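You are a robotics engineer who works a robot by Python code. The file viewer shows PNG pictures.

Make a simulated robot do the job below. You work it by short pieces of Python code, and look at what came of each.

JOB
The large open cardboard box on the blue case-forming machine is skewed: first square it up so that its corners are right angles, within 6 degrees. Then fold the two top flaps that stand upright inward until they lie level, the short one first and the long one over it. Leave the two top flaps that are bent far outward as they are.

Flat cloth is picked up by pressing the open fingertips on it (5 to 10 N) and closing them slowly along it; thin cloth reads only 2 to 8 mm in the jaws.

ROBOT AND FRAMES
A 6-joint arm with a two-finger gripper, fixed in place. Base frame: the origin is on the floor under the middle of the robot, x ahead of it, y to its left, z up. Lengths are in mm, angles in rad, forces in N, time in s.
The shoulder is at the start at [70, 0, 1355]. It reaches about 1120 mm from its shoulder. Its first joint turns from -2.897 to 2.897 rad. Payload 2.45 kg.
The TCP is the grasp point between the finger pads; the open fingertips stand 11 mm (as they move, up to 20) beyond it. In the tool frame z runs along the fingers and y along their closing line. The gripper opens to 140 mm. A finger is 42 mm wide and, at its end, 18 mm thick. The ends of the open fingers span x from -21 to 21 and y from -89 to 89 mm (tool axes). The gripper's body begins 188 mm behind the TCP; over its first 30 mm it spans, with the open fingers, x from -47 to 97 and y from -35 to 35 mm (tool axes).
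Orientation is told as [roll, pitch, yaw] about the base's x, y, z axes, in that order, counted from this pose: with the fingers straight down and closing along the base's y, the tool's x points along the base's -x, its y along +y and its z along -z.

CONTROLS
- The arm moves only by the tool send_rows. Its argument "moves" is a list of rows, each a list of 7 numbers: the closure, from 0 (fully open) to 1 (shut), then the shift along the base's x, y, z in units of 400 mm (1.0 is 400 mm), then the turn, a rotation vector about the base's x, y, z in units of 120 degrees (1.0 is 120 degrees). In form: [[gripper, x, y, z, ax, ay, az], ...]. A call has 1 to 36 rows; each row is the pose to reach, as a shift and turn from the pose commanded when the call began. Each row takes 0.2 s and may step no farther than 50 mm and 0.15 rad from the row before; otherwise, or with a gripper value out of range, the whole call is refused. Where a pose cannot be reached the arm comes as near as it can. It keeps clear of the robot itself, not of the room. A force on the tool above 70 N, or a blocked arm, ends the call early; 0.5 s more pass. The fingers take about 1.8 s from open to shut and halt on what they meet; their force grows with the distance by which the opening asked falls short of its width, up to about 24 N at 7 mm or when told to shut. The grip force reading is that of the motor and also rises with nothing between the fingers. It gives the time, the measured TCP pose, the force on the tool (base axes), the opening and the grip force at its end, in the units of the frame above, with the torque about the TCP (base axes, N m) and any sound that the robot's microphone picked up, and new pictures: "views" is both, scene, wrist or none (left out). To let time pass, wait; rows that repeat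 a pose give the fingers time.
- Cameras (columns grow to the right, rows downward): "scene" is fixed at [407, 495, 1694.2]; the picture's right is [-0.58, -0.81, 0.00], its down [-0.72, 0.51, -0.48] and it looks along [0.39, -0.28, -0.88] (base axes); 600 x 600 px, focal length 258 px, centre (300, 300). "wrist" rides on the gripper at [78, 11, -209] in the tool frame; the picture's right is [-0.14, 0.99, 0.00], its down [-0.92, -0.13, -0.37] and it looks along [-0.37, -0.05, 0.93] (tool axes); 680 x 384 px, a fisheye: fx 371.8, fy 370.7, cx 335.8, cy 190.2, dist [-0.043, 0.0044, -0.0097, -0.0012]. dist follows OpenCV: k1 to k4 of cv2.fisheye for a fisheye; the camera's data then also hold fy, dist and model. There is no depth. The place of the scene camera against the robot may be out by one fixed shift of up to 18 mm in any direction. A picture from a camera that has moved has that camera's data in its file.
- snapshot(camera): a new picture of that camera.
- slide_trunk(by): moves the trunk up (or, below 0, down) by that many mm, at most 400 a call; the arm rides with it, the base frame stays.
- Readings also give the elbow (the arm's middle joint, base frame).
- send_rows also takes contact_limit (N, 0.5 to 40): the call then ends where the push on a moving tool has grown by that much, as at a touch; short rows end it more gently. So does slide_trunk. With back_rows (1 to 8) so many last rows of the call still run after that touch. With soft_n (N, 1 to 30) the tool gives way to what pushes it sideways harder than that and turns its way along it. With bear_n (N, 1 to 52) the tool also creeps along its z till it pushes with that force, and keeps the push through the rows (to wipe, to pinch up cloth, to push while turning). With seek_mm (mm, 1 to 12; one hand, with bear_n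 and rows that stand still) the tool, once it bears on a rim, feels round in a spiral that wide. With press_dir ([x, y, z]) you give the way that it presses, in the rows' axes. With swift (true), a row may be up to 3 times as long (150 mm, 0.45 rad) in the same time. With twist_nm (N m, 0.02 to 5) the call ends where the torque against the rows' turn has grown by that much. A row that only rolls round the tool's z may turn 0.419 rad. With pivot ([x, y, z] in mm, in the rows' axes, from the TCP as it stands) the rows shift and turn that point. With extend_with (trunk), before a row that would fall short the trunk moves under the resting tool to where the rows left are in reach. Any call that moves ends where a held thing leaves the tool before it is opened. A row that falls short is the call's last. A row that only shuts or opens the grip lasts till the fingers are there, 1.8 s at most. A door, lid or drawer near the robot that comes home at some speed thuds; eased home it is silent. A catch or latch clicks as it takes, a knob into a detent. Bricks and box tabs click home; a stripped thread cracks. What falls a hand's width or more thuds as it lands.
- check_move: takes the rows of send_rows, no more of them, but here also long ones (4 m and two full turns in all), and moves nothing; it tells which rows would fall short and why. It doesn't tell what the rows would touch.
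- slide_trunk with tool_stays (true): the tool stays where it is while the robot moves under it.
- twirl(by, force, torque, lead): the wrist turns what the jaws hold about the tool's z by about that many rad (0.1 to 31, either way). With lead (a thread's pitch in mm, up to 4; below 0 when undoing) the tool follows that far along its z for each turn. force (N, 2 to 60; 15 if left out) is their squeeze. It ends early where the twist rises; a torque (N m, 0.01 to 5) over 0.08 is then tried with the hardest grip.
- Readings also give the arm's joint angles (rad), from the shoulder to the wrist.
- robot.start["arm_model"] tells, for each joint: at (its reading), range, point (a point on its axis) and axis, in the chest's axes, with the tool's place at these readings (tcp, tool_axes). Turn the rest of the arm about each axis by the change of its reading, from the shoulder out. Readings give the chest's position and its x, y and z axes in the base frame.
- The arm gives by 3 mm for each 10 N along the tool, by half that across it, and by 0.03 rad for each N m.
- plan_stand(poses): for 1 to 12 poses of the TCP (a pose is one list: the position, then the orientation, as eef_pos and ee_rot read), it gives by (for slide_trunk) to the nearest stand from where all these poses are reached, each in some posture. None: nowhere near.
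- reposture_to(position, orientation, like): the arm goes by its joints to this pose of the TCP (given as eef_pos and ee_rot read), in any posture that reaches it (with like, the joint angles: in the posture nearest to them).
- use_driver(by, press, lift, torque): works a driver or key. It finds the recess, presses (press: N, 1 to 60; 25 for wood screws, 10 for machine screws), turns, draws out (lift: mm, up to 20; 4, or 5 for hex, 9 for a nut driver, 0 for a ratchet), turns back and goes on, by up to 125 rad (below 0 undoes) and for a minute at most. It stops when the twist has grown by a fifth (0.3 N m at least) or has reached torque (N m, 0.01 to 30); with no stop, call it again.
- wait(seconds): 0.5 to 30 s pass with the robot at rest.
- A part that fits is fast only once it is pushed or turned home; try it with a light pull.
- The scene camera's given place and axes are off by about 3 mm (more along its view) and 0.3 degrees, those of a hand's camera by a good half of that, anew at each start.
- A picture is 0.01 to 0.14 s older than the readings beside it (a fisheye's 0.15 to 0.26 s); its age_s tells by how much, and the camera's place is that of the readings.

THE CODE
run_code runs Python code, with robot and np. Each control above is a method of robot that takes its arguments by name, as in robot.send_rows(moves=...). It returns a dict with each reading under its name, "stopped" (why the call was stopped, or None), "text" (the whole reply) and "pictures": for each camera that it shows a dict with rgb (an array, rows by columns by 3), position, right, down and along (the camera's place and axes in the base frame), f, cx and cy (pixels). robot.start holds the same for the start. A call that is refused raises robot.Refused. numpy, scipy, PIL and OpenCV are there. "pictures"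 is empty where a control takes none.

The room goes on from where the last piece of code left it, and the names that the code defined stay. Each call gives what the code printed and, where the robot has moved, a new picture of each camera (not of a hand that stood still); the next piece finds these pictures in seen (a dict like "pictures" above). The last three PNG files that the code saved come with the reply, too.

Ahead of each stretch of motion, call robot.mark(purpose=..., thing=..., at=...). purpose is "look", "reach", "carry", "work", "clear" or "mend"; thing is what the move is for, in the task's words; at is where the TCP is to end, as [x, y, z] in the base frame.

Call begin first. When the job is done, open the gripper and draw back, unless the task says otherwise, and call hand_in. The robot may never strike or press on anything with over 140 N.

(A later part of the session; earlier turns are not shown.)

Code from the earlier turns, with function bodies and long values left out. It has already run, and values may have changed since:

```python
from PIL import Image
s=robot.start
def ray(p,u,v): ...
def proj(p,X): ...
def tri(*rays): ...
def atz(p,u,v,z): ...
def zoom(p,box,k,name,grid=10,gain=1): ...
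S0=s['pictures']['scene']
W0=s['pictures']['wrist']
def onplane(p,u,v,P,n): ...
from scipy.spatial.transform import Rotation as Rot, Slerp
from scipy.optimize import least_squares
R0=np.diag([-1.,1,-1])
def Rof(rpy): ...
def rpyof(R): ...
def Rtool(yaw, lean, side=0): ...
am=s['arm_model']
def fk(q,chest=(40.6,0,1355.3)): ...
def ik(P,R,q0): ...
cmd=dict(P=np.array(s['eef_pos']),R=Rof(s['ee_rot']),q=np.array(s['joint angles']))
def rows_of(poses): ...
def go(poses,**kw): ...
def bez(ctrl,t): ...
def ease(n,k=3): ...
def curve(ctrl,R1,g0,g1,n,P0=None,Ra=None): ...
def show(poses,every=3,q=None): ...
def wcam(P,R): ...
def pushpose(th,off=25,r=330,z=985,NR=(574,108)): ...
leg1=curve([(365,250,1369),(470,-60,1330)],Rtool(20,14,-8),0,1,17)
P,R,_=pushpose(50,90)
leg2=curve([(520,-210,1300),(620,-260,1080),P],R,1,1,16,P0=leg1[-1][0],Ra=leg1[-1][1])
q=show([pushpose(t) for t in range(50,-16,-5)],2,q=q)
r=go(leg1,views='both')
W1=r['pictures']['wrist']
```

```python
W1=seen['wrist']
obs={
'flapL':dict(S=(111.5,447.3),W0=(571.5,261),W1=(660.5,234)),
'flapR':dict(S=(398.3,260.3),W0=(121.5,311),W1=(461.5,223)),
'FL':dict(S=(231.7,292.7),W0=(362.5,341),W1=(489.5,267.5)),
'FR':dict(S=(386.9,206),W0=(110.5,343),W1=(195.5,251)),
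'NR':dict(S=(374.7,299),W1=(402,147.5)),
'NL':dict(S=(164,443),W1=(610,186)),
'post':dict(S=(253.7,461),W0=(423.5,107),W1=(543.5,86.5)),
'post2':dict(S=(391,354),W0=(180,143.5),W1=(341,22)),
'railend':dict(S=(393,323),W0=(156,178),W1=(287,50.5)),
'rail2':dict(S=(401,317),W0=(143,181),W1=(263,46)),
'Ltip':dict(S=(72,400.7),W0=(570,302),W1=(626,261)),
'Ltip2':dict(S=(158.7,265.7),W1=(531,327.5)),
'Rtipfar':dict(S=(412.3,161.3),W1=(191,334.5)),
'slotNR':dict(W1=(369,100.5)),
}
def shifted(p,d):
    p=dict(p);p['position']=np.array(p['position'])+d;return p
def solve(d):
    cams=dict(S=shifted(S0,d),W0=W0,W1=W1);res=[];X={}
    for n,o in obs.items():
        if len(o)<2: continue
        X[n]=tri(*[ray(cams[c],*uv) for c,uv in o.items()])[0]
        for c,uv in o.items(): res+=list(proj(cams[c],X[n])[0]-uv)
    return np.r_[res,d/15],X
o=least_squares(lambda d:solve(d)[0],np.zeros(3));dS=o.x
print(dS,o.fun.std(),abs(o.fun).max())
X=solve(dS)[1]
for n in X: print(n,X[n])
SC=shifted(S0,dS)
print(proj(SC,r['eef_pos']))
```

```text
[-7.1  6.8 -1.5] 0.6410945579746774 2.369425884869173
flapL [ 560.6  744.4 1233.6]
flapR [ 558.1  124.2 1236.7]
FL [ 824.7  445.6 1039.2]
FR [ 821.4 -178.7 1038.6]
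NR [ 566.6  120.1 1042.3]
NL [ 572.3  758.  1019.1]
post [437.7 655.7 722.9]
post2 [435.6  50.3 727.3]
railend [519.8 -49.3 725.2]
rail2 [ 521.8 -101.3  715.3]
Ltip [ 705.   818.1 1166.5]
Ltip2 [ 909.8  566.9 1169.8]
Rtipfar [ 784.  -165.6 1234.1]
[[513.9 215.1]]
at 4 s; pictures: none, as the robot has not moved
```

```python
NR=(567,120)
P,R,_=pushpose(49.6,45,NR=NR)
m=np.array([np.sin(np.radians(49.6)),np.cos(np.radians(49.6)),0])
leg2=curve([(520,-200,1300),P-110*m+[0,0,20],P],R,1,1,18)
show(leg2)
robot.mark(purpose='reach',thing='large open cardboard box',at=P.tolist())
r=go(leg2)
def arc(th0,th1,n,**kw): return [pushpose(th0+(th1-th0)*e,**kw) for e in ease(n,2)]
ps=[pushpose(49.6,37,NR=NR),pushpose(49.6,28,NR=NR)]+[pushpose(t,NR=NR) for t in np.linspace(48.5,38,8)]
robot.mark(purpose='work',thing='large open cardboard box',at=ps[-1][0].tolist())
if not r['stopped']: r=go(ps,views='both')
```

```text
0 [ 471.9  -65.1 1328.8] [0.37, -0.08, 0.0, 2.11, 0.32, 1.03, -0.9] 0.0
3 [ 504.5 -124.3 1292. ] [0.52, 0.1, -0.0, 2.04, 0.4, 1.01, -1.17] 0.0
6 [ 553.9 -169.9 1218.4] [0.59, 0.36, -0.0, 1.92, 0.52, 0.95, -1.43] 0.0
9 [ 606.9 -192.6 1136.7] [0.61, 0.62, 0.0, 1.76, 0.62, 0.92, -1.63] 0.0
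12 [ 665.  -196.1 1055.5] [0.59, 0.88, 0.0, 1.54, 0.7, 0.95, -1.76] 0.0
15 [ 729.7 -173.   992.1] [0.53, 1.11, -0.0, 1.27, 0.74, 1.02, -1.79] 0.0
17 [ 746.6 -160.5  985. ] [0.51, 1.16, -0.0, 1.2, 0.75, 1.04, -1.78] 0.0
time_s: 8.0
eef_pos: [745.4, -159.9, 984.3]
ee_rot: [0.29, -0.576, 0.706]
force: [0.7, -0.4, -0.5]
ft_torque: [-0.02, -0.02, -0.01]
finger_gap: 0.2
grasp_force: 22.4
joint angles: [0.508, 1.161, 0.0, 1.196, 0.754, 1.04, -1.778]
elbow: [417.2, -193.5, 1484.1]
joints allow a turn about the tool's z of: [4.712, -1.222]
trunk travel left (down, up): [-165.0, 65.0]
chest position: [40.7, 0.2, 1355.3]
chest axes: [[1.0, 0.0, -0.0001], [0.0, 1.0, -0.0001], [0.0001, 0.0001, 1.0]]
cmd [ 746.6 -160.5  985. ]
time_s: 10.4
eef_pos: [812.3, -103.8, 985.0]
ee_rot: [0.156, -0.571, 0.903]
force: [-0.2, -1.6, 0.1]
ft_torque: [-0.03, -0.05, -0.06]
finger_gap: 0.2
grasp_force: 23.2
joint angles: [0.377, 1.215, 0.0, 1.042, 0.714, 1.012, -1.756]
elbow: [442.1, -150.3, 1461.4]
joints allow a turn about the tool's z of: [4.712, -1.222]
trunk travel left (down, up): [-165.0, 65.0]
chest position: [40.4, -0.2, 1355.3]
chest axes: [[1.0, 0.0, 0.0001], [0.0, 1.0, 0.0002], [-0.0001, -0.0002, 1.0]]
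cmd [ 811.7 -102.9  985. ]
at 10 s; pictures: scene, wrist
```

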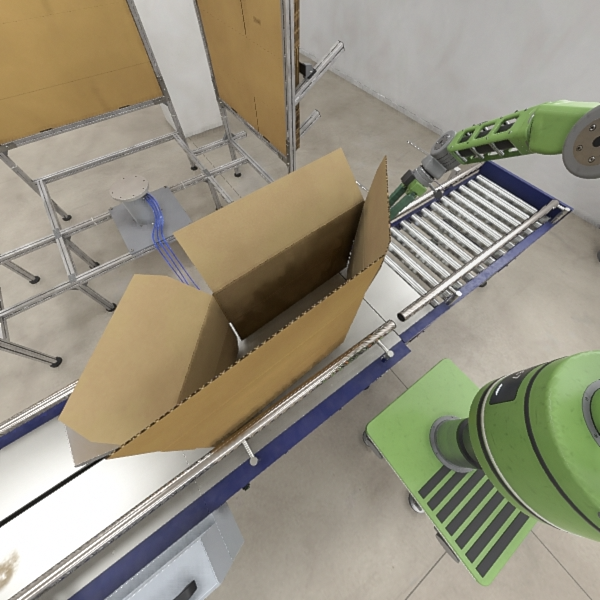

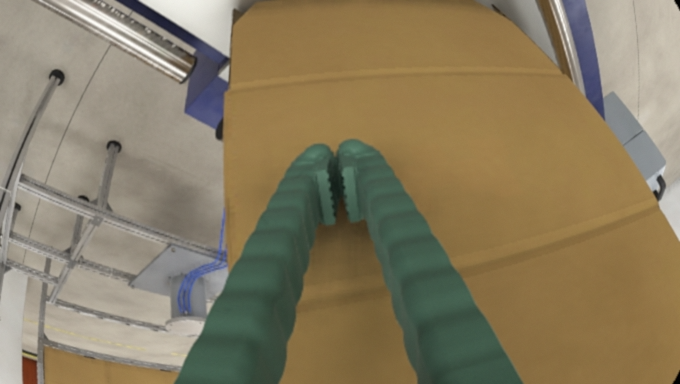

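```python
S2=seen['scene'];W2=seen['wrist']
zoom(S2,(40,250,280,490),5,'a.png',20)
zoom(S2,(290,130,440,370),5,'b.png',20)
```

```text
at 10 s; pictures: a.png, b.png
```

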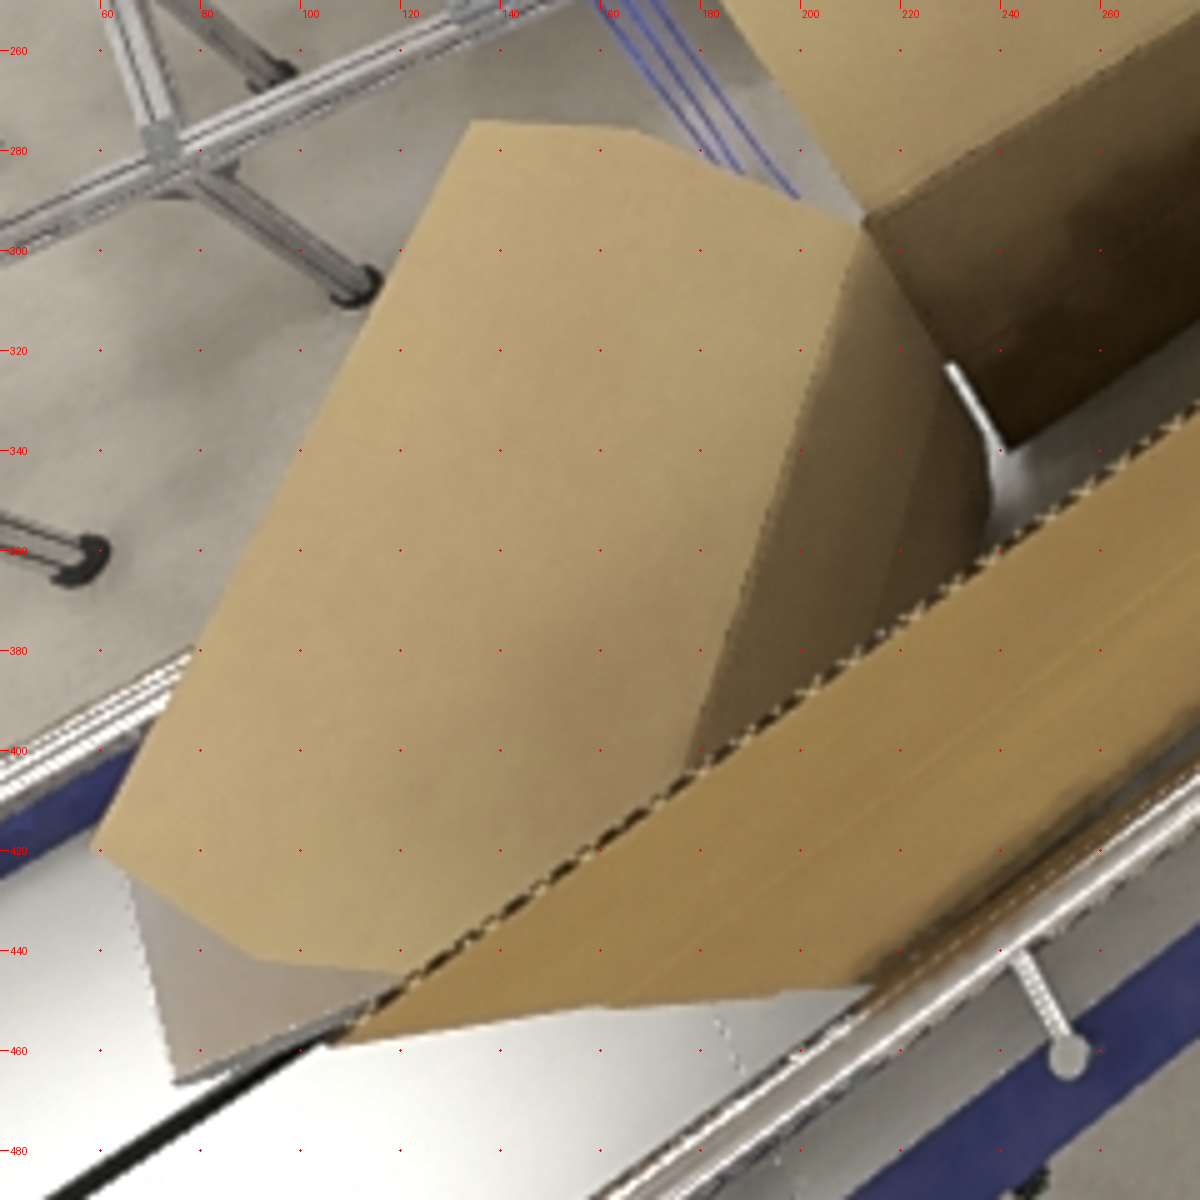

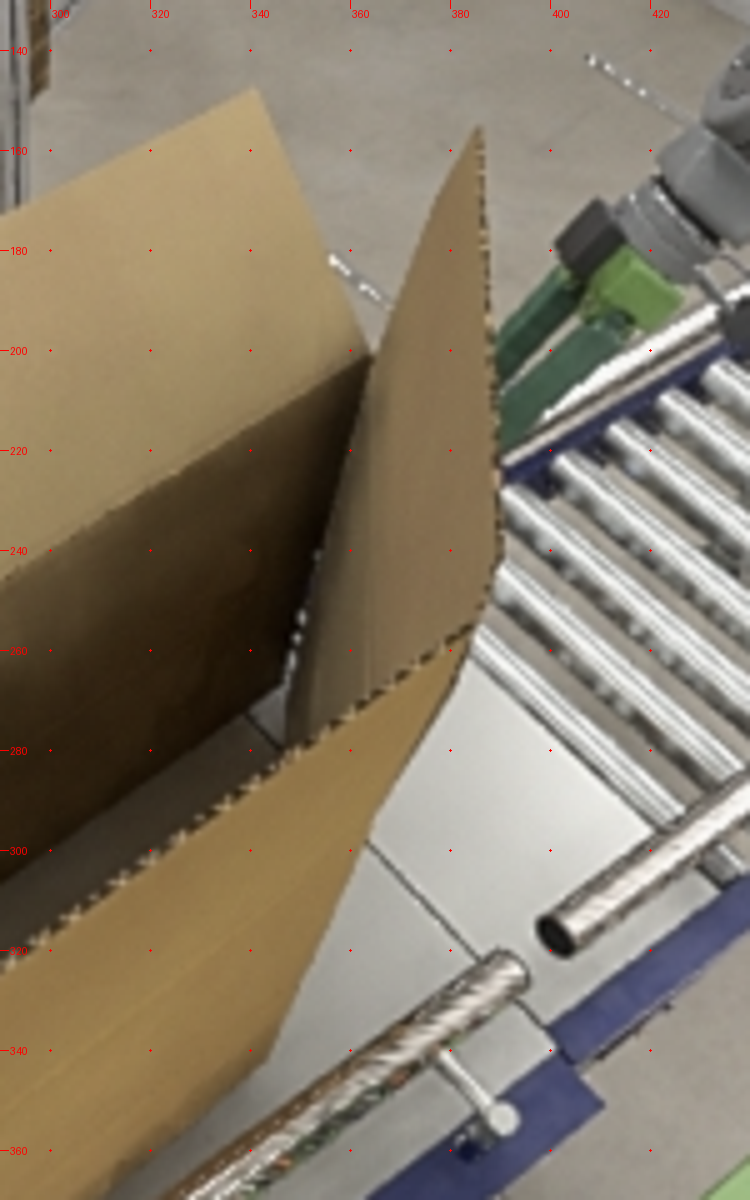

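```python
def boxstate(FL,FR,NR,NL=None,fL=None,fR=None):
    c={k:atz(SC,*v,1040)[:2] for k,v in dict(FL=FL,FR=FR,NR=NR,NL=NL).items() if v is not None}
    print(c)
    l=c['FL']-c['FR'];w=c['FR']-c['NR']
    yaw=np.degrees(np.arctan2(-l[0],l[1]));th=np.degrees(np.arctan2(-w[1],w[0]))
    print('L %.0f W %.0f yaw %.1f shortwall %.1f skew %.1f'%(np.linalg.norm(l),np.linalg.norm(w),yaw,th,th+yaw))
    if fL: print('flap',atz(SC,*fL,1235),atz(SC,*fR,1235))
    return c
boxstate((231.7,292.7),(386.9,206),(374.7,299),(164,443),(111.5,447.3),(398.3,260.3))
boxstate((212.7,293.7),(364.3,200.5),(364.5,293.5),(160,451),(105,458.5),(385,255))
# plate
A=tri(ray(SC,75,466),ray(W0,579.5,212));print(A)
o1,d1=ray(SC,75,466);_,d2=ray(SC,108,452.5);n1=np.cross(d1,d2)
print(onplane(W0,579.5,212,o1,n1),onplane(W0,511,198,o1,n1))
print([onplane(W0,*uv,[A[0][0],0,0],[1,0,0]) for uv in [(579.5,212),(511,198)]],[onplane(SC,*uv,[A[0][0],0,0],[1,0,0]) for uv in [(75,466),(108,452.5)]])
print([atz(SC,*uv,722) for uv in [(0,426),(80,383)]], atz(W0,660,239,722),atz(W0,565,270,722))
```

```text
{'FL': array([823.6, 444.6]), 'FR': array([ 819.4, -179.5]), 'NR': array([565.9, 119.1]), 'NL': array([569.8, 749.9])}
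L 624 W 392 yaw -0.4 shortwall 49.7 skew 49.3
flap [ 560.4  743.8 1235. ] [ 557.5  124.  1235. ]
{'FL': array([852.8, 491.3]), 'FR': array([ 887.5, -132.7]), 'NR': array([596.6, 130.7]), 'NL': array([560.2, 762.8])}
L 625 W 392 yaw 3.2 shortwall 42.2 skew 45.3
flap [ 551.1  756.2 1235. ] [ 585.   137.4 1235. ]
(array([ 691.6, 1014.5,  894.7]), [0.7054238563335627, 0.705423856333372])
[ 694.1 1018.9  890.1] [680.5 864.4 778.5]
[array([ 691.6, 1015.5,  894.3]), array([691.6, 875.5, 756.3])] [array([ 691.6, 1013.2,  895.6]), array([691.6, 964.5, 840.1])]
[array([1022.6, 1303.5,  722. ]), array([1013.5, 1048. ,  722. ])] [1005.4 1672.2  722. ] [1007.9 1135.9  722. ]
at 10 s; pictures: none, as the robot has not moved
```

```python
from scipy.optimize import minimize
Lb,Wb=627.,392.
def corners(x):
    NRp=x[:2];l=np.array([-np.sin(x[2]/400),np.cos(x[2]/400)]);w=np.array([np.cos(x[3]/400),-np.sin(x[3]/400)])
    return NRp,l,w
ab=np.array([(a,b) for a in(0.02,.98) for b in(0,1)]+[(a,b) for a in(0,1) for b in(.1,.9)])
wt=np.array([1.2]*4+[.8]*4);wt/=wt.sum()
def pts(x):
    n,l,w=corners(x);return n+np.outer(ab[:,0],l*Lb)+np.outer(ab[:,1],w*Wb)
def sim(x,path,T,mu,verbose=0):
    x=x.copy();N=0.6
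    for i in range(1,len(path)):
        p0=pts(x);n,l,w=corners(x);s0=(path[i-1]-n)@w;x0=x.copy()
        def E(y,ret=False):
            n,l,w=corners(y);m=np.array([-w[1],w[0]])
            e=wt@np.sqrt(((pts(y)-p0)**2).sum(1)+1e-3)+T*np.sqrt(((y[2]+y[3]-x0[2]-x0[3]))**2+1e-3)/400
            pen=max(0,(path[i]-n)@m);e+=pen**2
            if ret: return 2*pen
            e+=mu*N*np.sqrt(((path[i]-n)@w-s0)**2+1e-3)
            for c in(n,n+l*Lb): e+=max(0,540-c[0])**2+max(0,c[0]+w[0]*Wb-990)**2
            for pp in((692,768),(835,768)): e+=max(0,-(np.array(pp)-n-l*Lb)@m)**2
            return e
        for k in range(3):
            x=minimize(E,x,method='BFGS').x;N=.5*N+.5*E(x,True)
        if verbose and (i%verbose==0 or i==len(path)-1):
            n,l,w=corners(x);print(path[i],'NR',n,'NL',n+l*Lb,'yaw %.1f skew %.1f r %.0f N %.2f'%(np.degrees(x[2]/400),np.degrees((x[2]+x[3])/400),(path[i]-n)@w,N))
    return x
x0=np.array([566,119,np.radians(-.4)*400,np.radians(49.7)*400])
def cp(th,off): 
    t=np.radians(th);return np.array([566+330*np.cos(t)+off*np.sin(t),119-330*np.sin(t)+off*np.cos(t)])
path=[cp(49.7,0)]+[cp(t,7) for t in np.linspace(49.7,38,8)]
import time
t0=time.time()
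for T in(0,40,80,120):
    for mu in(.2,.9):
        print(T,mu,end=' ');sim(x0,path,T,mu,100)
print(time.time()-t0)
```

```text
0 0.2 [830.4 -78.7] NR [566.4 118.9] NL [563.5 745.9] yaw 0.3 skew 37.1 r 330 N 0.59
0 0.9 [830.4 -78.7] NR [566.2 119. ] NL [563.5 746. ] yaw 0.2 skew 37.1 r 330 N 0.59
40 0.2 [830.4 -78.7] NR [615.  129.6] NL [558.8 754.1] yaw 5.1 skew 49.3 r 300 N 0.69
40 0.9 [830.4 -78.7] NR [571.7 126. ] NL [554.5 752.8] yaw 1.6 skew 40.0 r 330 N 0.70
80 0.2 [830.4 -78.7] NR [615.2 129.6] NL [558.8 754.1] yaw 5.2 skew 49.3 r 299 N 0.69
80 0.9 [830.4 -78.7] NR [595.8 153.1] NL [546.3 778.1] yaw 4.5 skew 49.2 r 330 N 0.71
120 0.2 [830.4 -78.7] NR [615.2 129.6] NL [558.8 754.1] yaw 5.2 skew 49.3 r 299 N 0.69
120 0.9 [830.4 -78.7] NR [595.9 153.2] NL [546.3 778.2] yaw 4.5 skew 49.3 r 330 N 0.71
0.7537271976470947
at 10 s; pictures: none, as the robot has not moved
```

```python
for T,mu in[(30,.4),(30,.5),(40,.6),(50,.7)]:
    print(T,mu,end=' ');sim(x0,path,T,mu,100)
x1=np.array([595,131,np.radians(3.2)*400,np.radians(42.1)*400])
n,l,w=corners(x1);p1=n+w*315
for name,ctrl in dict(a=[(870,0),(890,130)],b=[(840,20),(850,130)],c=[(900,0),(920,130)]).items():
    pth=[bez([p1]+ctrl,t) for t in np.linspace(0,1,31)]
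    for T,mu in[(30,.5),(60,.5),(150,.5)]:
        print(name,T,mu);sim(x1,pth,T,mu,10)
```

```text
30 0.4 [830.4 -78.7] NR [568.  120.6] NL [559.2 747.5] yaw 0.8 skew 38.1 r 329 N 0.68
30 0.5 [830.4 -78.7] NR [567.8 120.7] NL [559.2 747.6] yaw 0.8 skew 38.1 r 330 N 0.68
40 0.6 [830.4 -78.7] NR [571.9 126. ] NL [554.6 752.7] yaw 1.6 skew 40.0 r 330 N 0.70
50 0.7 [830.4 -78.7] NR [578.5 134.1] NL [549.5 760.4] yaw 2.7 skew 42.9 r 330 N 0.72
a 30 0.5
[853.9 -21.2] NR [596.  135.4] NL [549.7 760.7] yaw 4.2 skew 35.6 r 302 N 0.74
[874.3  48.9] NR [594.3 138.6] NL [542.7 763.5] yaw 4.7 skew 22.6 r 294 N 0.77
[890. 130.] NR [596.4 139.6] NL [541.1 764.2] yaw 5.1 skew 7.0 r 294 N 0.77
a 60 0.5
[853.9 -21.2] NR [620.7 158.4] NL [541.4 780.3] yaw 7.3 skew 44.9 r 294 N 0.77
[874.3  48.9] NR [652.4 201.2] NL [539.9 818. ] yaw 10.3 skew 44.9 r 269 N 0.82
[890. 130.] NR [699.8 301.2] NL [539.4 907.3] yaw 14.8 skew 57.0 r 256 N 1.74
a 150 0.5
[853.9 -21.2] NR [622. 159.] NL [541.6 780.8] yaw 7.4 skew 45.3 r 294 N 0.77
[874.3  48.9] NR [653.9 201.5] NL [539.9 818. ] yaw 10.5 skew 45.3 r 268 N 0.82
[890. 130.] NR [697.8 299.7] NL [539.  906.3] yaw 14.7 skew 56.4 r 256 N 2.48
b 30 0.5
[836.1 -12.3] NR [597.3 138.7] NL [548.1 763.7] yaw 4.5 skew 36.9 r 283 N 0.78
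[843.2  57.8] NR [595.9 148.7] NL [539.9 773.2] yaw 5.1 skew 25.4 r 263 N 0.85
[850. 130.] NR [589.9 154.1] NL [539.9 779.1] yaw 4.6 skew 10.0 r 261 N 0.86
b 60 0.5
[836.1 -12.3] NR [619.5 157.7] NL [543.5 780.1] yaw 7.0 skew 45.2 r 275 N 0.78
[843.2  57.8] NR [646.  197.4] NL [539.9 815.3] yaw 9.7 skew 45.1 r 242 N 0.84
[850. 130.] NR [667.  254.4] NL [541.3 868.7] yaw 11.6 skew 46.0 r 221 N 1.36
b 150 0.5
[836.1 -12.3] NR [619.9 157.9] NL [543.6 780.2] yaw 7.0 skew 45.3 r 275 N 0.78
[843.2  57.8] NR [646.5 197.4] NL [539.9 815.3] yaw 9.8 skew 45.3 r 241 N 0.84
[850. 130.] NR [666.  253.2] NL [543.7 868.2] yaw 11.2 skew 45.3 r 221 N 1.78
c 30 0.5
[870.5 -21.2] NR [596.3 133. ] NL [550.1 758.3] yaw 4.2 skew 33.6 r 315 N 0.71
[901.   48.9] NR [598.  133.4] NL [545.2 758.2] yaw 4.8 skew 20.5 r 315 N 0.72
[920. 130.] NR [598.3 133.7] NL [544.4 758.3] yaw 4.9 skew 5.7 r 322 N 0.72
c 60 0.5
[870.5 -21.2] NR [622.4 161.2] NL [539.9 782.7] yaw 7.6 skew 43.9 r 308 N 0.80
[901.   48.9] NR [657.1 207.2] NL [539.9 823.1] yaw 10.8 skew 43.8 r 291 N 0.82
[920. 130.] NR [729.8 342.7] NL [539.6 940.2] yaw 17.7 skew 66.0 r 285 N 1.45
c 150 0.5
[870.5 -21.2] NR [627.1 163.7] NL [539.9 784.6] yaw 8.0 skew 45.3 r 306 N 0.79
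[901.   48.9] NR [663.  208.5] NL [539.9 823.3] yaw 11.3 skew 45.3 r 287 N 0.81
[920. 130.] NR [728.6 341.8] NL [539.3 939.6] yaw 17.6 skew 65.7 r 285 N 1.93
at 10 s; pictures: none, as the robot has not moved
```

```python
NRc=np.array([596.6,130.7,1040]);FRc=np.array([887.5,-132.7,1040])
w=(FRc-NRc)/np.linalg.norm(FRc-NRc);m=np.array([-w[1],w[0],0]);Z=np.array([0,0,1.])
for uv in[(386,155),(390,242)]:
    p=atz(SC,*uv,1235)-NRc;print(p@w,p@m)
# crease in wrist view
print(proj(W2,[NRc,FRc,NRc-200*Z,FRc-200*Z]))
print(tri(ray(SC,364.5,293.5),ray(W2,657,201)))
def frame(NRp,th):
    t=np.radians(th);w=np.array([np.cos(t),-np.sin(t),0]);return np.array([NRp[0],NRp[1],1040.]),w,np.array([-w[1],w[0],0])
def grippose(NRp,th,g=1,h=75,lean=-4.5,r=290):
    o,w,m=frame(NRp,th);a=np.radians(lean)
    up=Z*np.cos(a)+m*np.sin(a)
    R=Rot.from_rotvec(-w*a).as_matrix()@Rtool(-th,15,0)
    return o+r*w+h*up,R,g
def handpts(P,R,g):
    hg=70*(1-g);L=[]
    for sy in(-1,1):
        for t in np.linspace(0,1,9):
            z=15-203*t;yi=hg*(1-t)+(25+.1*hg)*t
            for x in(-21,21):
                for y in(yi,yi+19+15*t):L.append((x,sy*y,z))
    for x in(-47,25,97):
        for y in(-65,0,65):
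            for z in(-188,-220,-260):L.append((x,y,z))
    return P+np.array(L)@R.T
def rectdist(Q,o,a,b):
    la,lb=np.linalg.norm(a),np.linalg.norm(b);a=a/la;b=b/lb;D=Q-o
    return np.linalg.norm(D-np.outer(np.clip(D@a,0,la),a)-np.outer(np.clip(D@b,0,lb),b),axis=1).min()
G,RG,_=grippose(NRc,42.2);A,_,_=grippose(NRc,42.2,h=245)
print(G,RG)
leg3=curve([cmd['P']-80*m+60*Z,A-110*m+90*Z,A+75*Z,A],RG,1,.5,20)
show(leg3,2)
print([round(rectdist(handpts(*p),NRc-400*Z,w*392,400*Z)) for p in leg3])
print([round(rectdist(handpts(*p),NRc,w*392,196*Z-15*m)) for p in leg3])
print(robot.check_move(moves=rows_of(leg3+[grippose(NRc,42.2),grippose((566,120),0),grippose((566,120),-15)]))['text'])
```

```text
355.50830313493117 -20.013328313258526
26.149399645667387 -15.649961275922962
[[652.4 200.9]
 [226.4 303.4]
 [559.5  72.9]
 [221.4  91.6]]
(array([ 593.5,  132. , 1043.3]), [2.162366771561089, 2.1623667715608907])
[ 807.5  -68.5 1114.8] [[-0.7  0.7  0.2]
 [ 0.7  0.7 -0.1]
 [-0.3  0.1 -1. ]]
0 [ 809.5 -105.2  987.6] [0.38, 1.19, -0.0, 1.08, 0.73, 0.99, -1.76] 0.0
2 [ 795.4 -119.5 1013.5] [0.4, 1.09, -0.0, 1.23, 0.75, 0.91, -1.69] 0.0
4 [ 780.7 -131.9 1058.9] [0.41, 0.94, -0.0, 1.4, 0.75, 0.82, -1.53] 0.0
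6 [ 770.7 -138.3 1106.7] [0.39, 0.8, -0.0, 1.51, 0.71, 0.74, -1.29] 0.0
8 [ 764.1 -140.5 1155.6] [0.37, 0.68, -0.0, 1.58, 0.61, 0.7, -0.99] 0.0
10 [ 760.7 -138.7 1204.8] [0.32, 0.58, -0.0, 1.59, 0.45, 0.7, -0.62] 0.0
12 [ 761.2 -132.3 1253.7] [0.27, 0.51, -0.0, 1.55, 0.26, 0.75, -0.22] 0.0
14 [ 768.  -118.5 1300.4] [0.2, 0.49, 0.0, 1.45, 0.09, 0.87, 0.16] 0.0
16 [ 790.6  -87.6 1318.1] [0.1, 0.55, 0.0, 1.3, -0.05, 1.0, 0.52] 0.0
18 [ 798.4  -78.4 1288.4] [0.07, 0.61, 0.0, 1.26, -0.11, 1.01, 0.71] 0.0
19 [ 798.5  -78.3 1284.2] [0.06, 0.62, 0.0, 1.26, -0.12, 1.01, 0.74] 0.0
[4, 13, 26, 35, 45, 63, 83, 104, 125, 144, 164, 185, 206, 227, 248, 264, 262, 244, 232, 228]
[33, 37, 36, 35, 39, 40, 40, 39, 36, 32, 27, 20, 23, 35, 52, 67, 68, 56, 47, 45]
every row is in reach
at 10 s; pictures: scene, wrist
```

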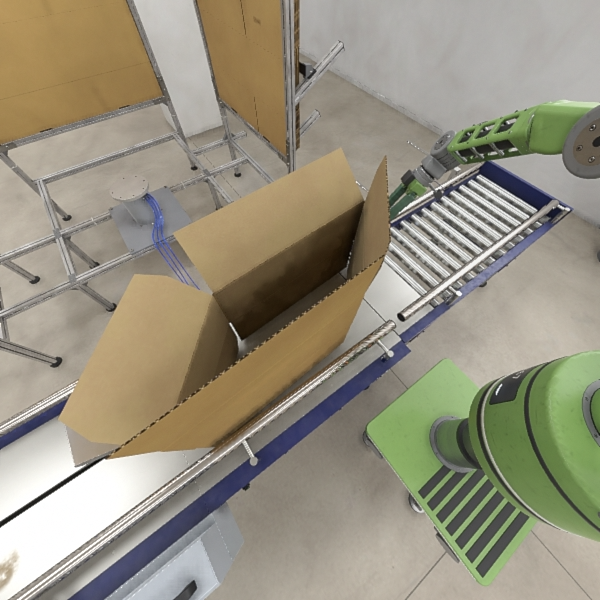

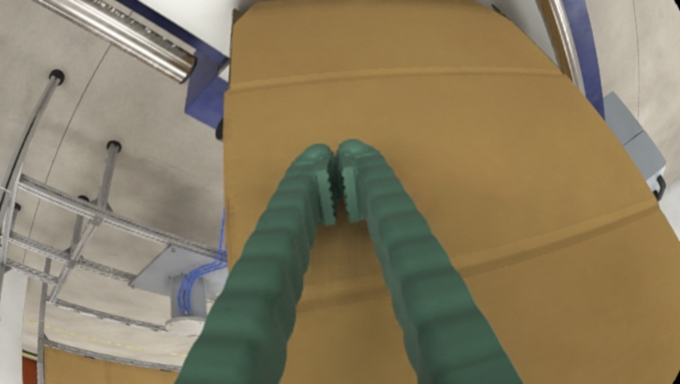

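```python
G,RG,_=grippose(NRc,42.2,lean=-5);A,_,_=grippose(NRc,42.2,h=240,lean=-5)
leg3=curve([cmd['P']-85*m+60*Z,A-135*m+90*Z,A+75*Z,A],RG,1,.55,17)
print([round(rectdist(handpts(*p),NRc,w*392,196*Z-18*m)) for p in leg3])
robot.mark(purpose='reach',thing='large open cardboard box, by its upright short flap',at=G.tolist())
r=go(leg3)
```

```text
[33, 38, 37, 41, 46, 48, 47, 44, 39, 32, 31, 44, 60, 64, 52, 42, 39]
time_s: 14.2
eef_pos: [796.6, -80.2, 1279.5]
ee_rot: [0.089, -0.263, -0.759]
force: [0.0, -0.1, -0.7]
ft_torque: [0.0, -0.02, -0.02]
finger_gap: 63.4
grasp_force: 0.0
joint angles: [0.068, 0.614, 0.0, 1.285, -0.115, 0.984, 0.73]
elbow: [341.7, -18.5, 1672.4]
joints allow a turn about the tool's z of: [2.269, -3.665]
trunk travel left (down, up): [-165.0, 65.0]
chest position: [40.5, 0.2, 1355.3]
chest axes: [[1.0, 0.0, 0.0001], [0.0, 1.0, -0.0001], [-0.0001, 0.0001, 1.0]]
cmd [ 797.4  -79.6 1279.1]
at 14 s; pictures: scene, wrist
```

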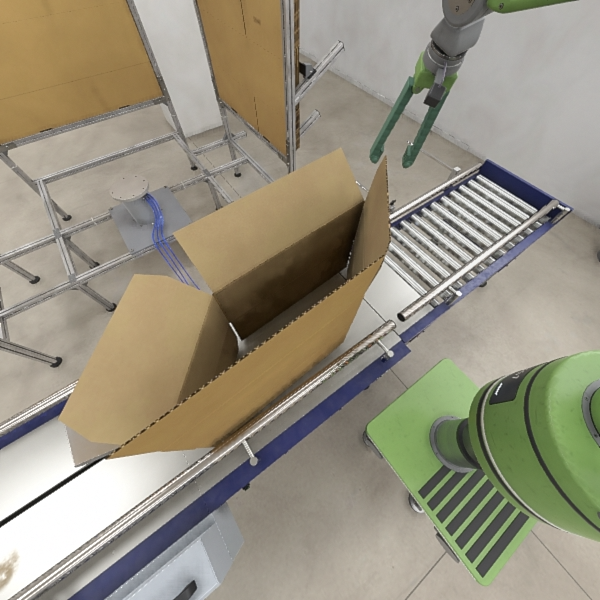

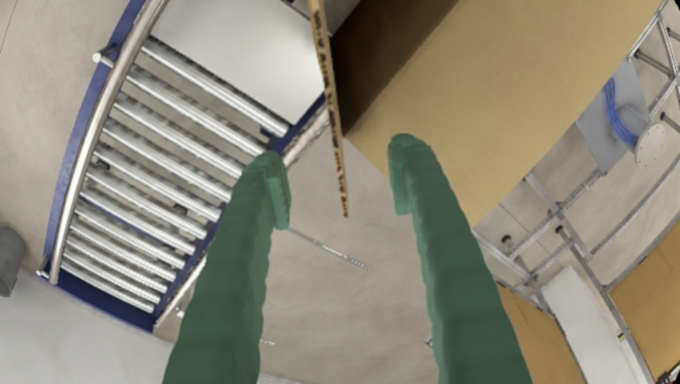

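```python
down=[grippose(NRc,42.2,g=.55+.2*e,h=240-165*e,lean=-5) for e in ease(8,2)]
r=go(down+[(down[-1][0],down[-1][1],1)])
def turn(N0,t0,N1,t1,n,**kw):
    N0=np.array(N0[:2],float);N1=np.array(N1[:2],float)
    return [grippose(N0+(N1-N0)*e,t0+(t1-t0)*e,lean=-5,**kw) for e in ease(n,2)]
if not r['stopped'] and np.linalg.norm(r['force'])<10:
    ps=turn(NRc,42.2,(574,109),20,12)
    robot.mark(purpose='work',thing='large open cardboard box',at=ps[-1][0].tolist())
    r=go(ps)
```

```text
time_s: 17.6
eef_pos: [808.4, -69.1, 1116.0]
ee_rot: [0.092, -0.259, -0.758]
force: [0.5, -0.9, 1.1]
ft_torque: [0.04, -0.01, -0.09]
finger_gap: 3.9
grasp_force: 21.7
joint angles: [0.052, 0.799, 0.0, 1.4, -0.152, 0.693, 0.801]
elbow: [395.6, -18.0, 1616.7]
joints allow a turn about the tool's z of: [2.094, -3.84]
trunk travel left (down, up): [-165.0, 65.0]
chest position: [40.6, 0.0, 1355.3]
chest axes: [[1.0, 0.0, 0.0], [0.0, 1.0, 0.0], [0.0, 0.0, 1.0]]
cmd [ 807.   -68.9 1114.7]
time_s: 20.3
eef_pos: [845.7, 3.3, 1115.5]
ee_rot: [0.089, -0.264, -0.39]
force: [1.3, -0.7, 1.6]
ft_torque: [0.04, 0.17, -0.61]
finger_gap: 5.4
grasp_force: 21.8
joint angles: [-0.014, 0.862, 0.0, 1.276, -0.033, 0.726, 0.415]
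elbow: [414.1, 3.6, 1595.8]
joints allow a turn about the tool's z of: [2.618, -3.316]
trunk travel left (down, up): [-165.0, 65.0]
chest position: [40.4, 0.0, 1355.3]
chest axes: [[1.0, 0.0, 0.0002], [0.0, 1.0, 0.0], [-0.0002, 0.0, 1.0]]
cmd [ 844.3    3.7 1114.7]
at 20 s; pictures: scene, wrist
```

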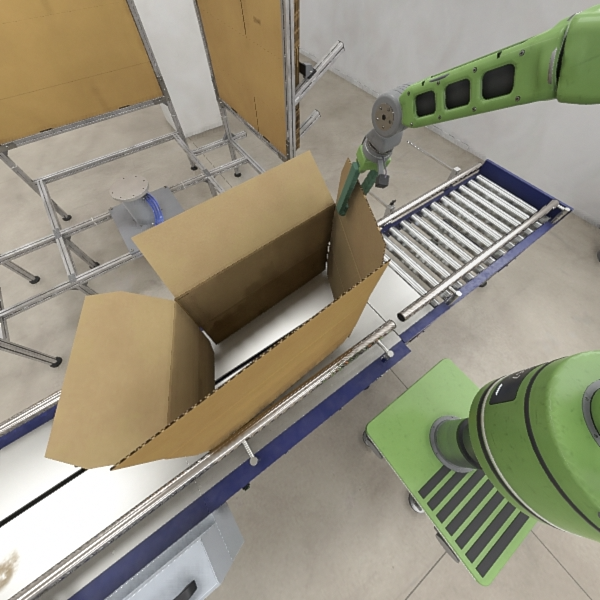

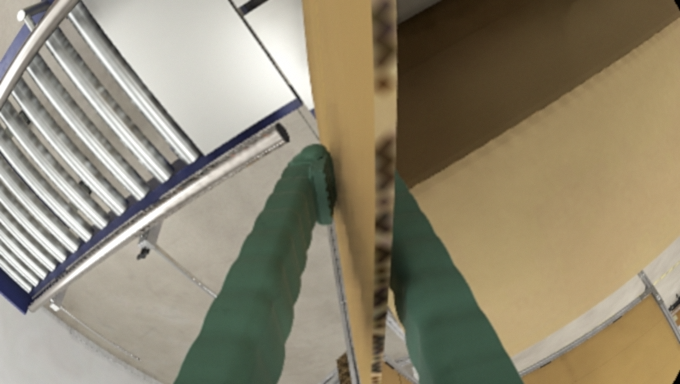

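```python
S3=seen['scene'];W3=seen['wrist']
zoom(S3,(40,250,280,490),5,'a.png',20)
zoom(S3,(280,130,430,370),5,'b.png',20)
```

```text
at 20 s; pictures: a.png, b.png
```

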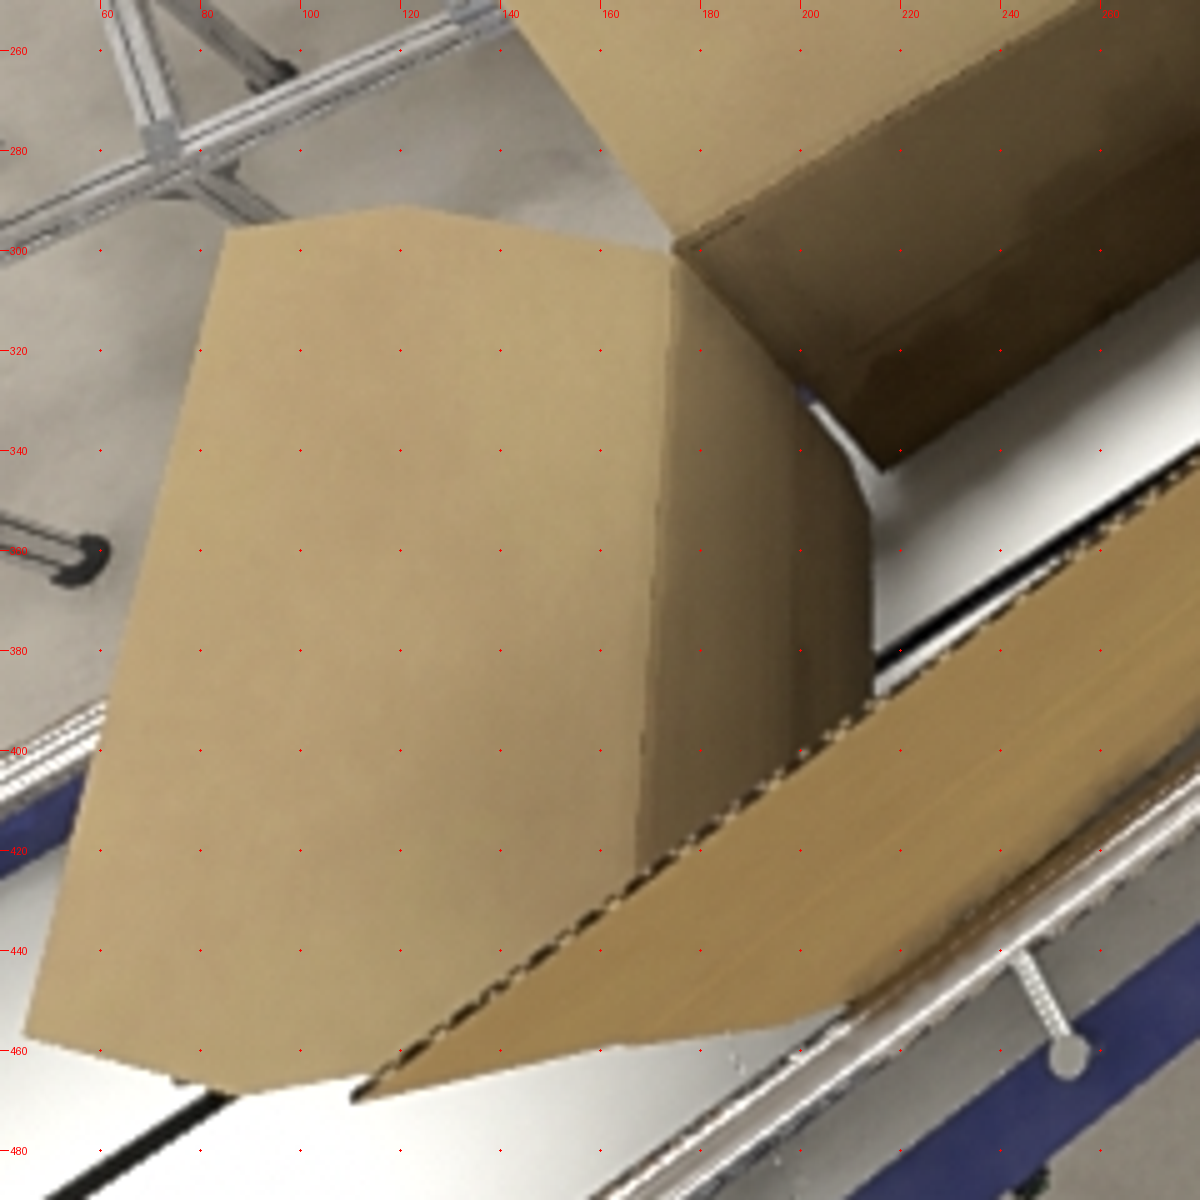

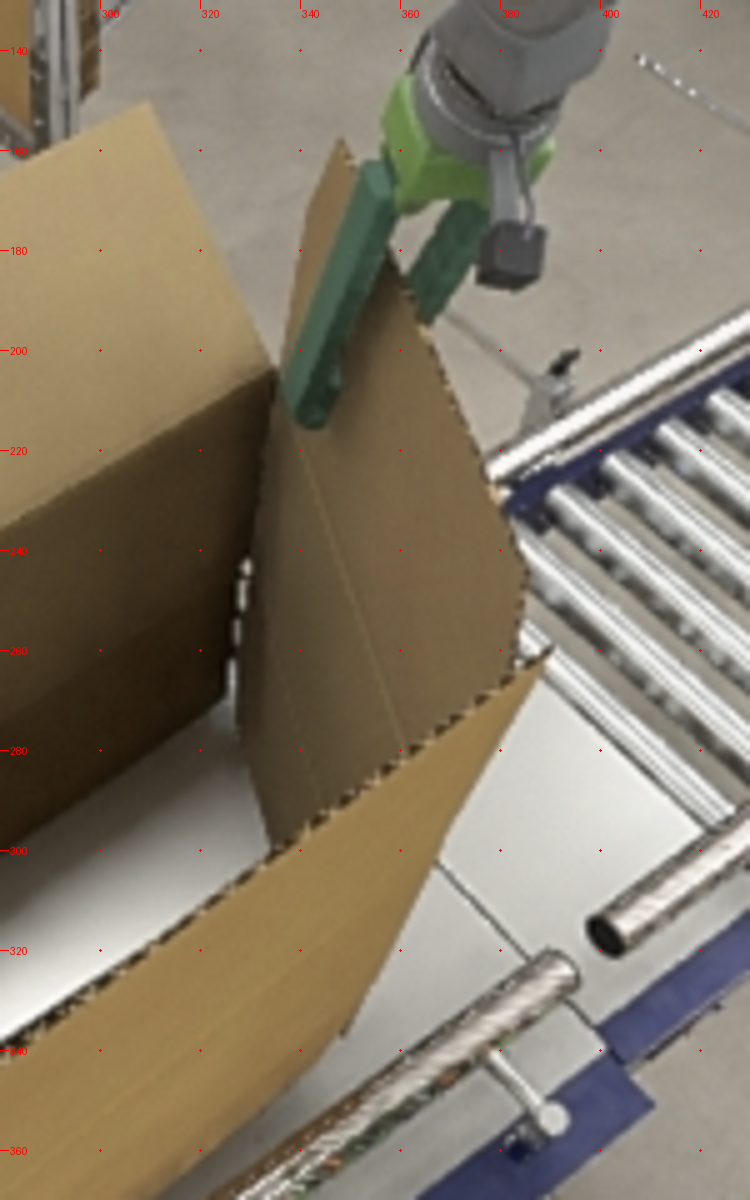

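```python
c=boxstate((174.7,299.3),(335.3,203.5),(368.7,298.5),(163,459),(110.3,469.7),(389.5,260))
wv=c['FR']-c['NR'];wv/=np.linalg.norm(wv);d=np.array(r['eef_pos'][:2])-c['NR'];print(d@wv,d@[-wv[1],wv[0]])
print([atz(SC,*uv,1235) for uv in[(348.3,158),(385,244)]])
print(onplane(SC,216.5,344.5,[*c['FL'],0],[1,0.06,0]))
```

```text
{'FL': array([899.4, 588.7]), 'FR': array([936.6, -37. ]), 'NR': array([577.2, 132.1]), 'NL': array([542.1, 763. ])}
L 627 W 397 yaw 3.4 shortwall 25.2 skew 28.6
flap [ 532.   753.8 1235. ] [ 569.3  139.2 1235. ]
297.800998953399 -2.207225736319238
[array([ 899.4,  -24.6, 1235. ]), array([ 607.9,  115.1, 1235. ])]
[899.7 584.  631.1]
at 20 s; pictures: none, as the robot has not moved
```

```python
ps=turn((574,109),20,(559,62),-8,14)
robot.mark(purpose='work',thing='large open cardboard box',at=ps[-1][0].tolist())
r=go(ps,views='scene')
S4=r['pictures']['scene']
zoom(S4,(0,250,280,530),4,'a.png',20)
zoom(S4,(250,130,430,370),5,'b.png',20)
```

```text
time_s: 23.5
eef_pos: [847.0, 96.5, 1115.5]
ee_rot: [0.089, -0.261, 0.1]
force: [1.5, -0.7, 3.9]
ft_torque: [0.06, 0.16, -0.58]
finger_gap: 6.1
grasp_force: 23.4
joint angles: [-0.084, 0.895, 0.0, 1.21, 0.134, 0.782, -0.11]
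elbow: [416.3, 30.7, 1581.6]
joints allow a turn about the tool's z of: [3.142, -2.793]
trunk travel left (down, up): [-165.0, 65.0]
chest position: [40.6, 0.1, 1355.3]
chest axes: [[1.0, 0.0, 0.0], [0.0, 1.0, -0.0001], [0.0, 0.0001, 1.0]]
cmd [ 847.1   95.9 1114.7]
at 23 s; pictures: scene, wrist, a.png, b.png
```

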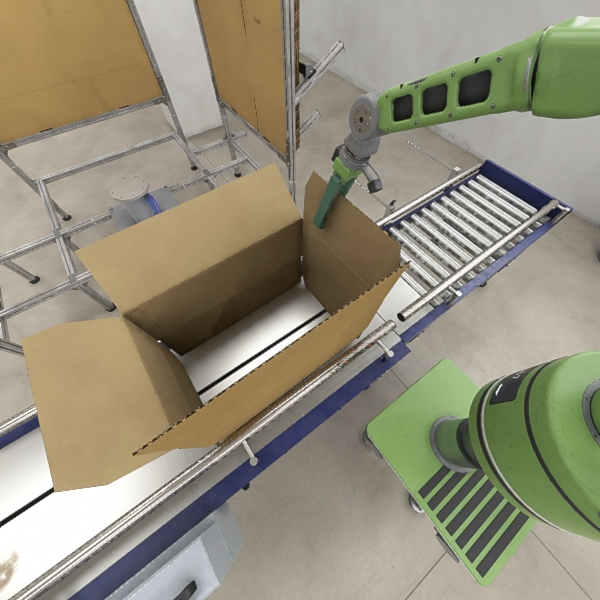

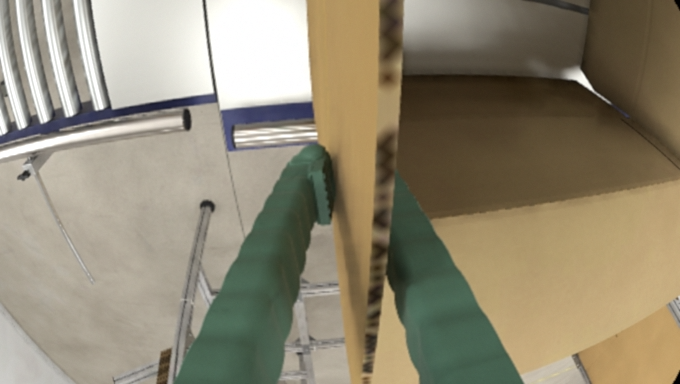

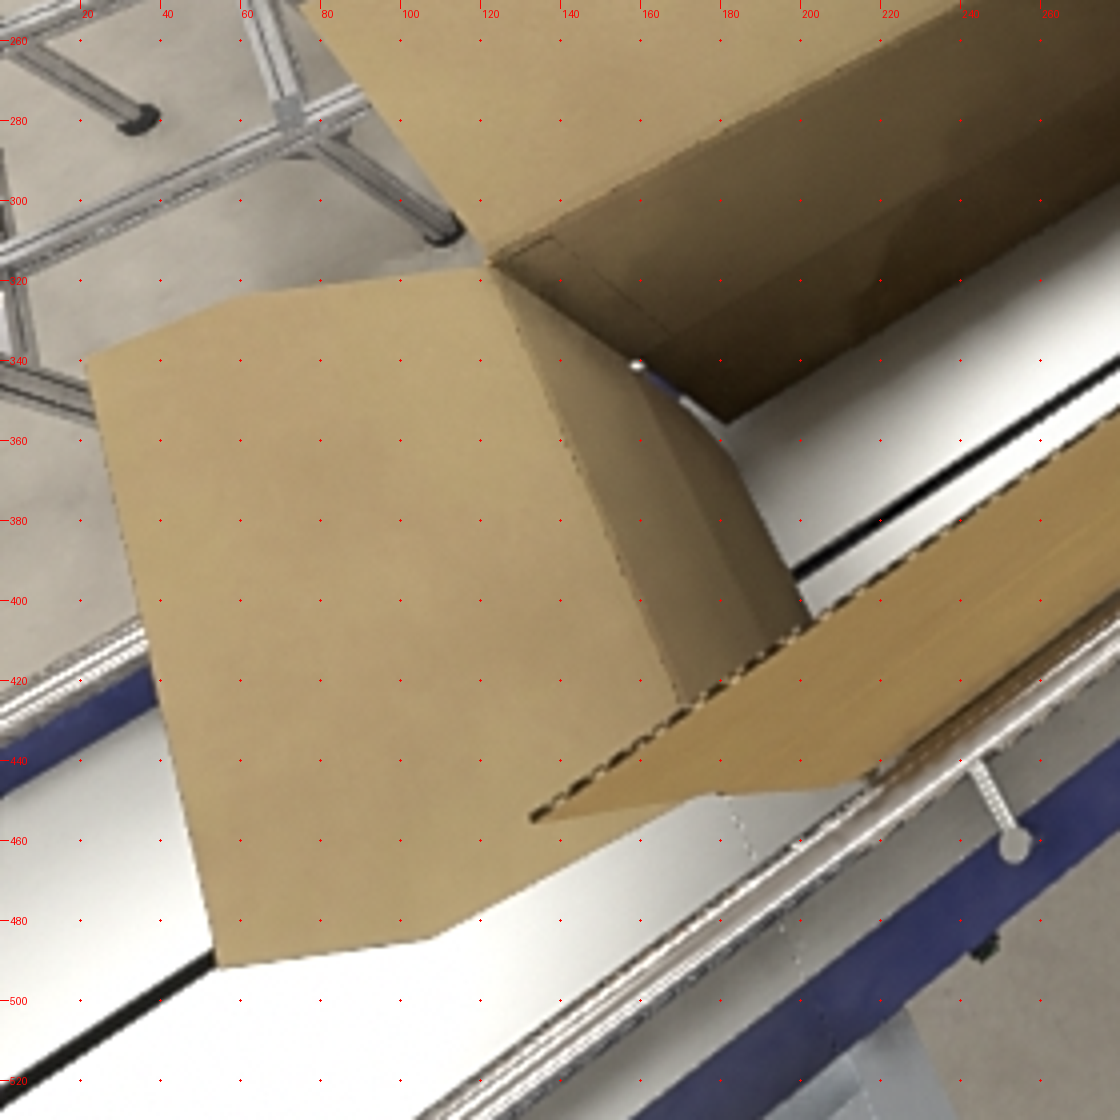

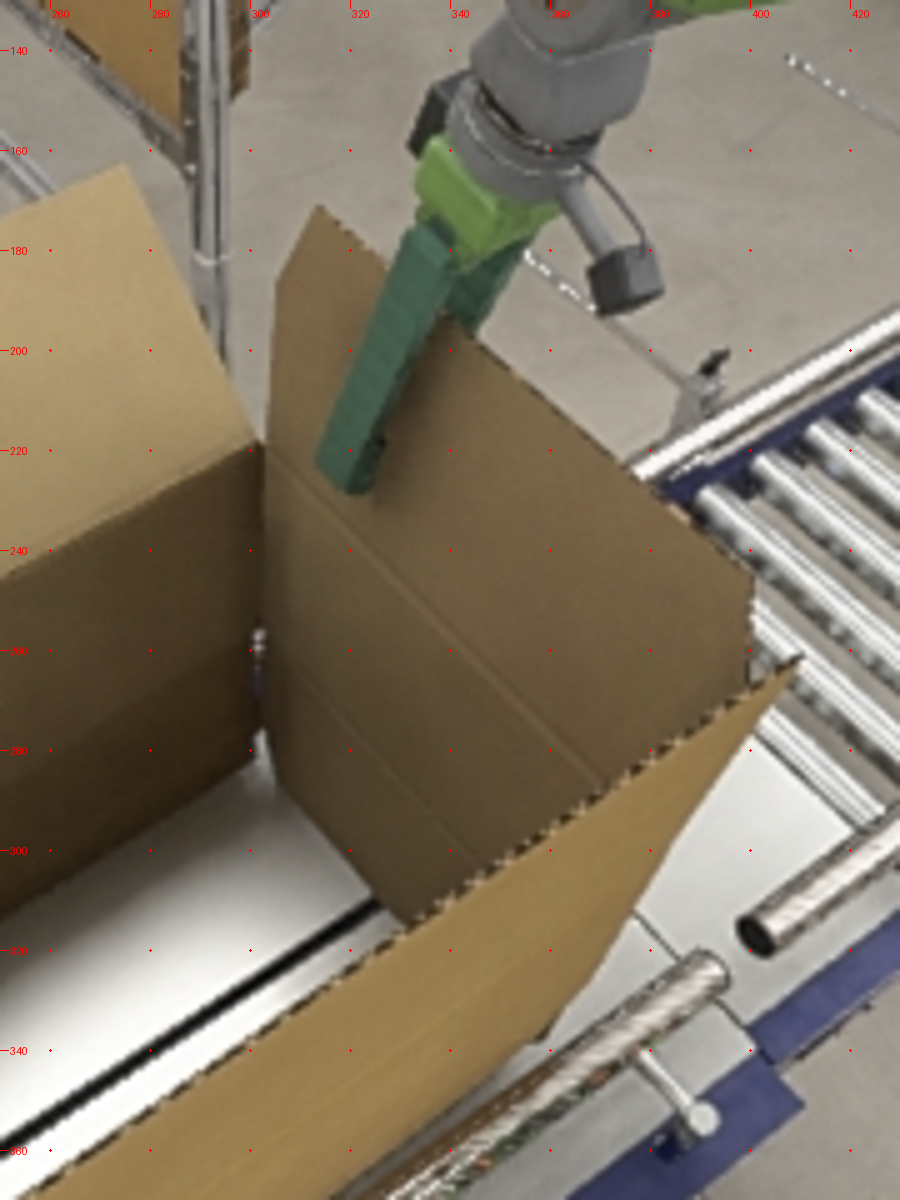

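```python
c=boxstate((122.3,315.7),(302.5,218),(385,298),(178,448.5),(132.5,454.7),(410,261.5))
wv=c['FR']-c['NR'];wv/=np.linalg.norm(wv);d=np.array(r['eef_pos'][:2])-c['NR'];print(d@wv,d@[-wv[1],wv[0]])
print([atz(SC,*uv,1235) for uv in[(313.8,171),(400.5,245)]])
print([atz(SC,*uv,1168) for uv in[(21.5,339.3),(54.7,492)]])
print(onplane(SC,182,356,[*c['FL'],0],[1,0.02,0]))
```

```text
{'FL': array([934.7, 727.9]), 'FR': array([946.9, 101.2]), 'NR': array([551.1,  92.7]), 'NL': array([541.9, 728.9])}
L 627 W 396 yaw 1.1 shortwall -1.2 skew -0.1
flap [ 531.9  720.7 1235. ] [ 540.3  105.5 1235. ]
295.91923939723733 -2.5612297652436538
[array([ 910.3,   91.1, 1235. ]), array([ 585.2,   88.4, 1235. ])]
[array([ 899. ,  876.2, 1168. ]), array([ 573.2,  874.4, 1168. ])]
[934.8 722.9 637.8]
at 23 s; pictures: none, as the robot has not moved
```

```python
ps=turn((559,62),-8,(562,44),-12,4)
robot.mark(purpose='work',thing='large open cardboard box',at=ps[-1][0].tolist())
r=go(ps,views='scene');S5a=r['pictures']['scene']
robot.mark(purpose='clear',thing='large open cardboard box',at=ps[-1][0].tolist())
r=go([(cmd['P'],cmd['R'],.62)],views='scene')
S5=r['pictures']['scene']
def patches(p,cs,name,h=16,k=9):
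    from PIL import ImageDraw
    out=Image.new('RGB',(2*h*k*min(4,len(cs)),2*h*k*((len(cs)+3)//4)))
    for i,cc in enumerate(cs):
        pp=p[i] if isinstance(p,list) else p
        u,v=int(cc[0]),int(cc[1]);zoom(pp,(u-h,v-h,u+h,v+h),k,'/tmp/t.bmp',5)
        out.paste(Image.open('/tmp/t.bmp'),(2*h*k*(i%4),2*h*k*(i//4)))
    out.save(name)
cs=[(122,315),(302,218),(137,452),(412,258)]
patches([S5a]*4+[S5]*4,cs+cs,'a.png')
```

```text
time_s: 24.7
eef_pos: [846.4, 97.9, 1115.7]
ee_rot: [0.089, -0.26, 0.165]
force: [-0.9, -1.9, 4.1]
ft_torque: [0.01, 0.2, -0.51]
finger_gap: 6.7
grasp_force: 23.7
joint angles: [-0.08, 0.901, 0.0, 1.199, 0.155, 0.798, -0.194]
elbow: [419.8, 28.1, 1583.7]
joints allow a turn about the tool's z of: [3.142, -2.793]
trunk travel left (down, up): [-165.0, 65.0]
chest position: [40.3, 0.0, 1355.3]
chest axes: [[1.0, 0.0, 0.0002], [0.0, 1.0, 0.0], [-0.0002, 0.0, 1.0]]
cmd [ 847.    97.9 1114.7]
time_s: 26.3
eef_pos: [846.4, 97.9, 1115.6]
ee_rot: [0.093, -0.259, 0.169]
force: [0.4, -0.5, 1.0]
mean force: [0.36, 0.14, 0.17]
ft_torque: [0.0, -0.02, -0.04]
finger_gap: 53.4
grasp_force: 0.1
joint angles: [-0.079, 0.902, 0.0, 1.196, 0.162, 0.801, -0.201]
elbow: [419.7, 26.5, 1582.6]
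joints allow a turn about the tool's z of: [3.142, -2.793]
trunk travel left (down, up): [-165.0, 65.0]
chest position: [40.6, 0.0, 1355.3]
chest axes: [[1.0, 0.0, 0.0], [0.0, 1.0, 0.0], [0.0, 0.0, 1.0]]
cmd [ 847.    97.9 1114.7]
at 26 s; pictures: scene, wrist, a.png
```

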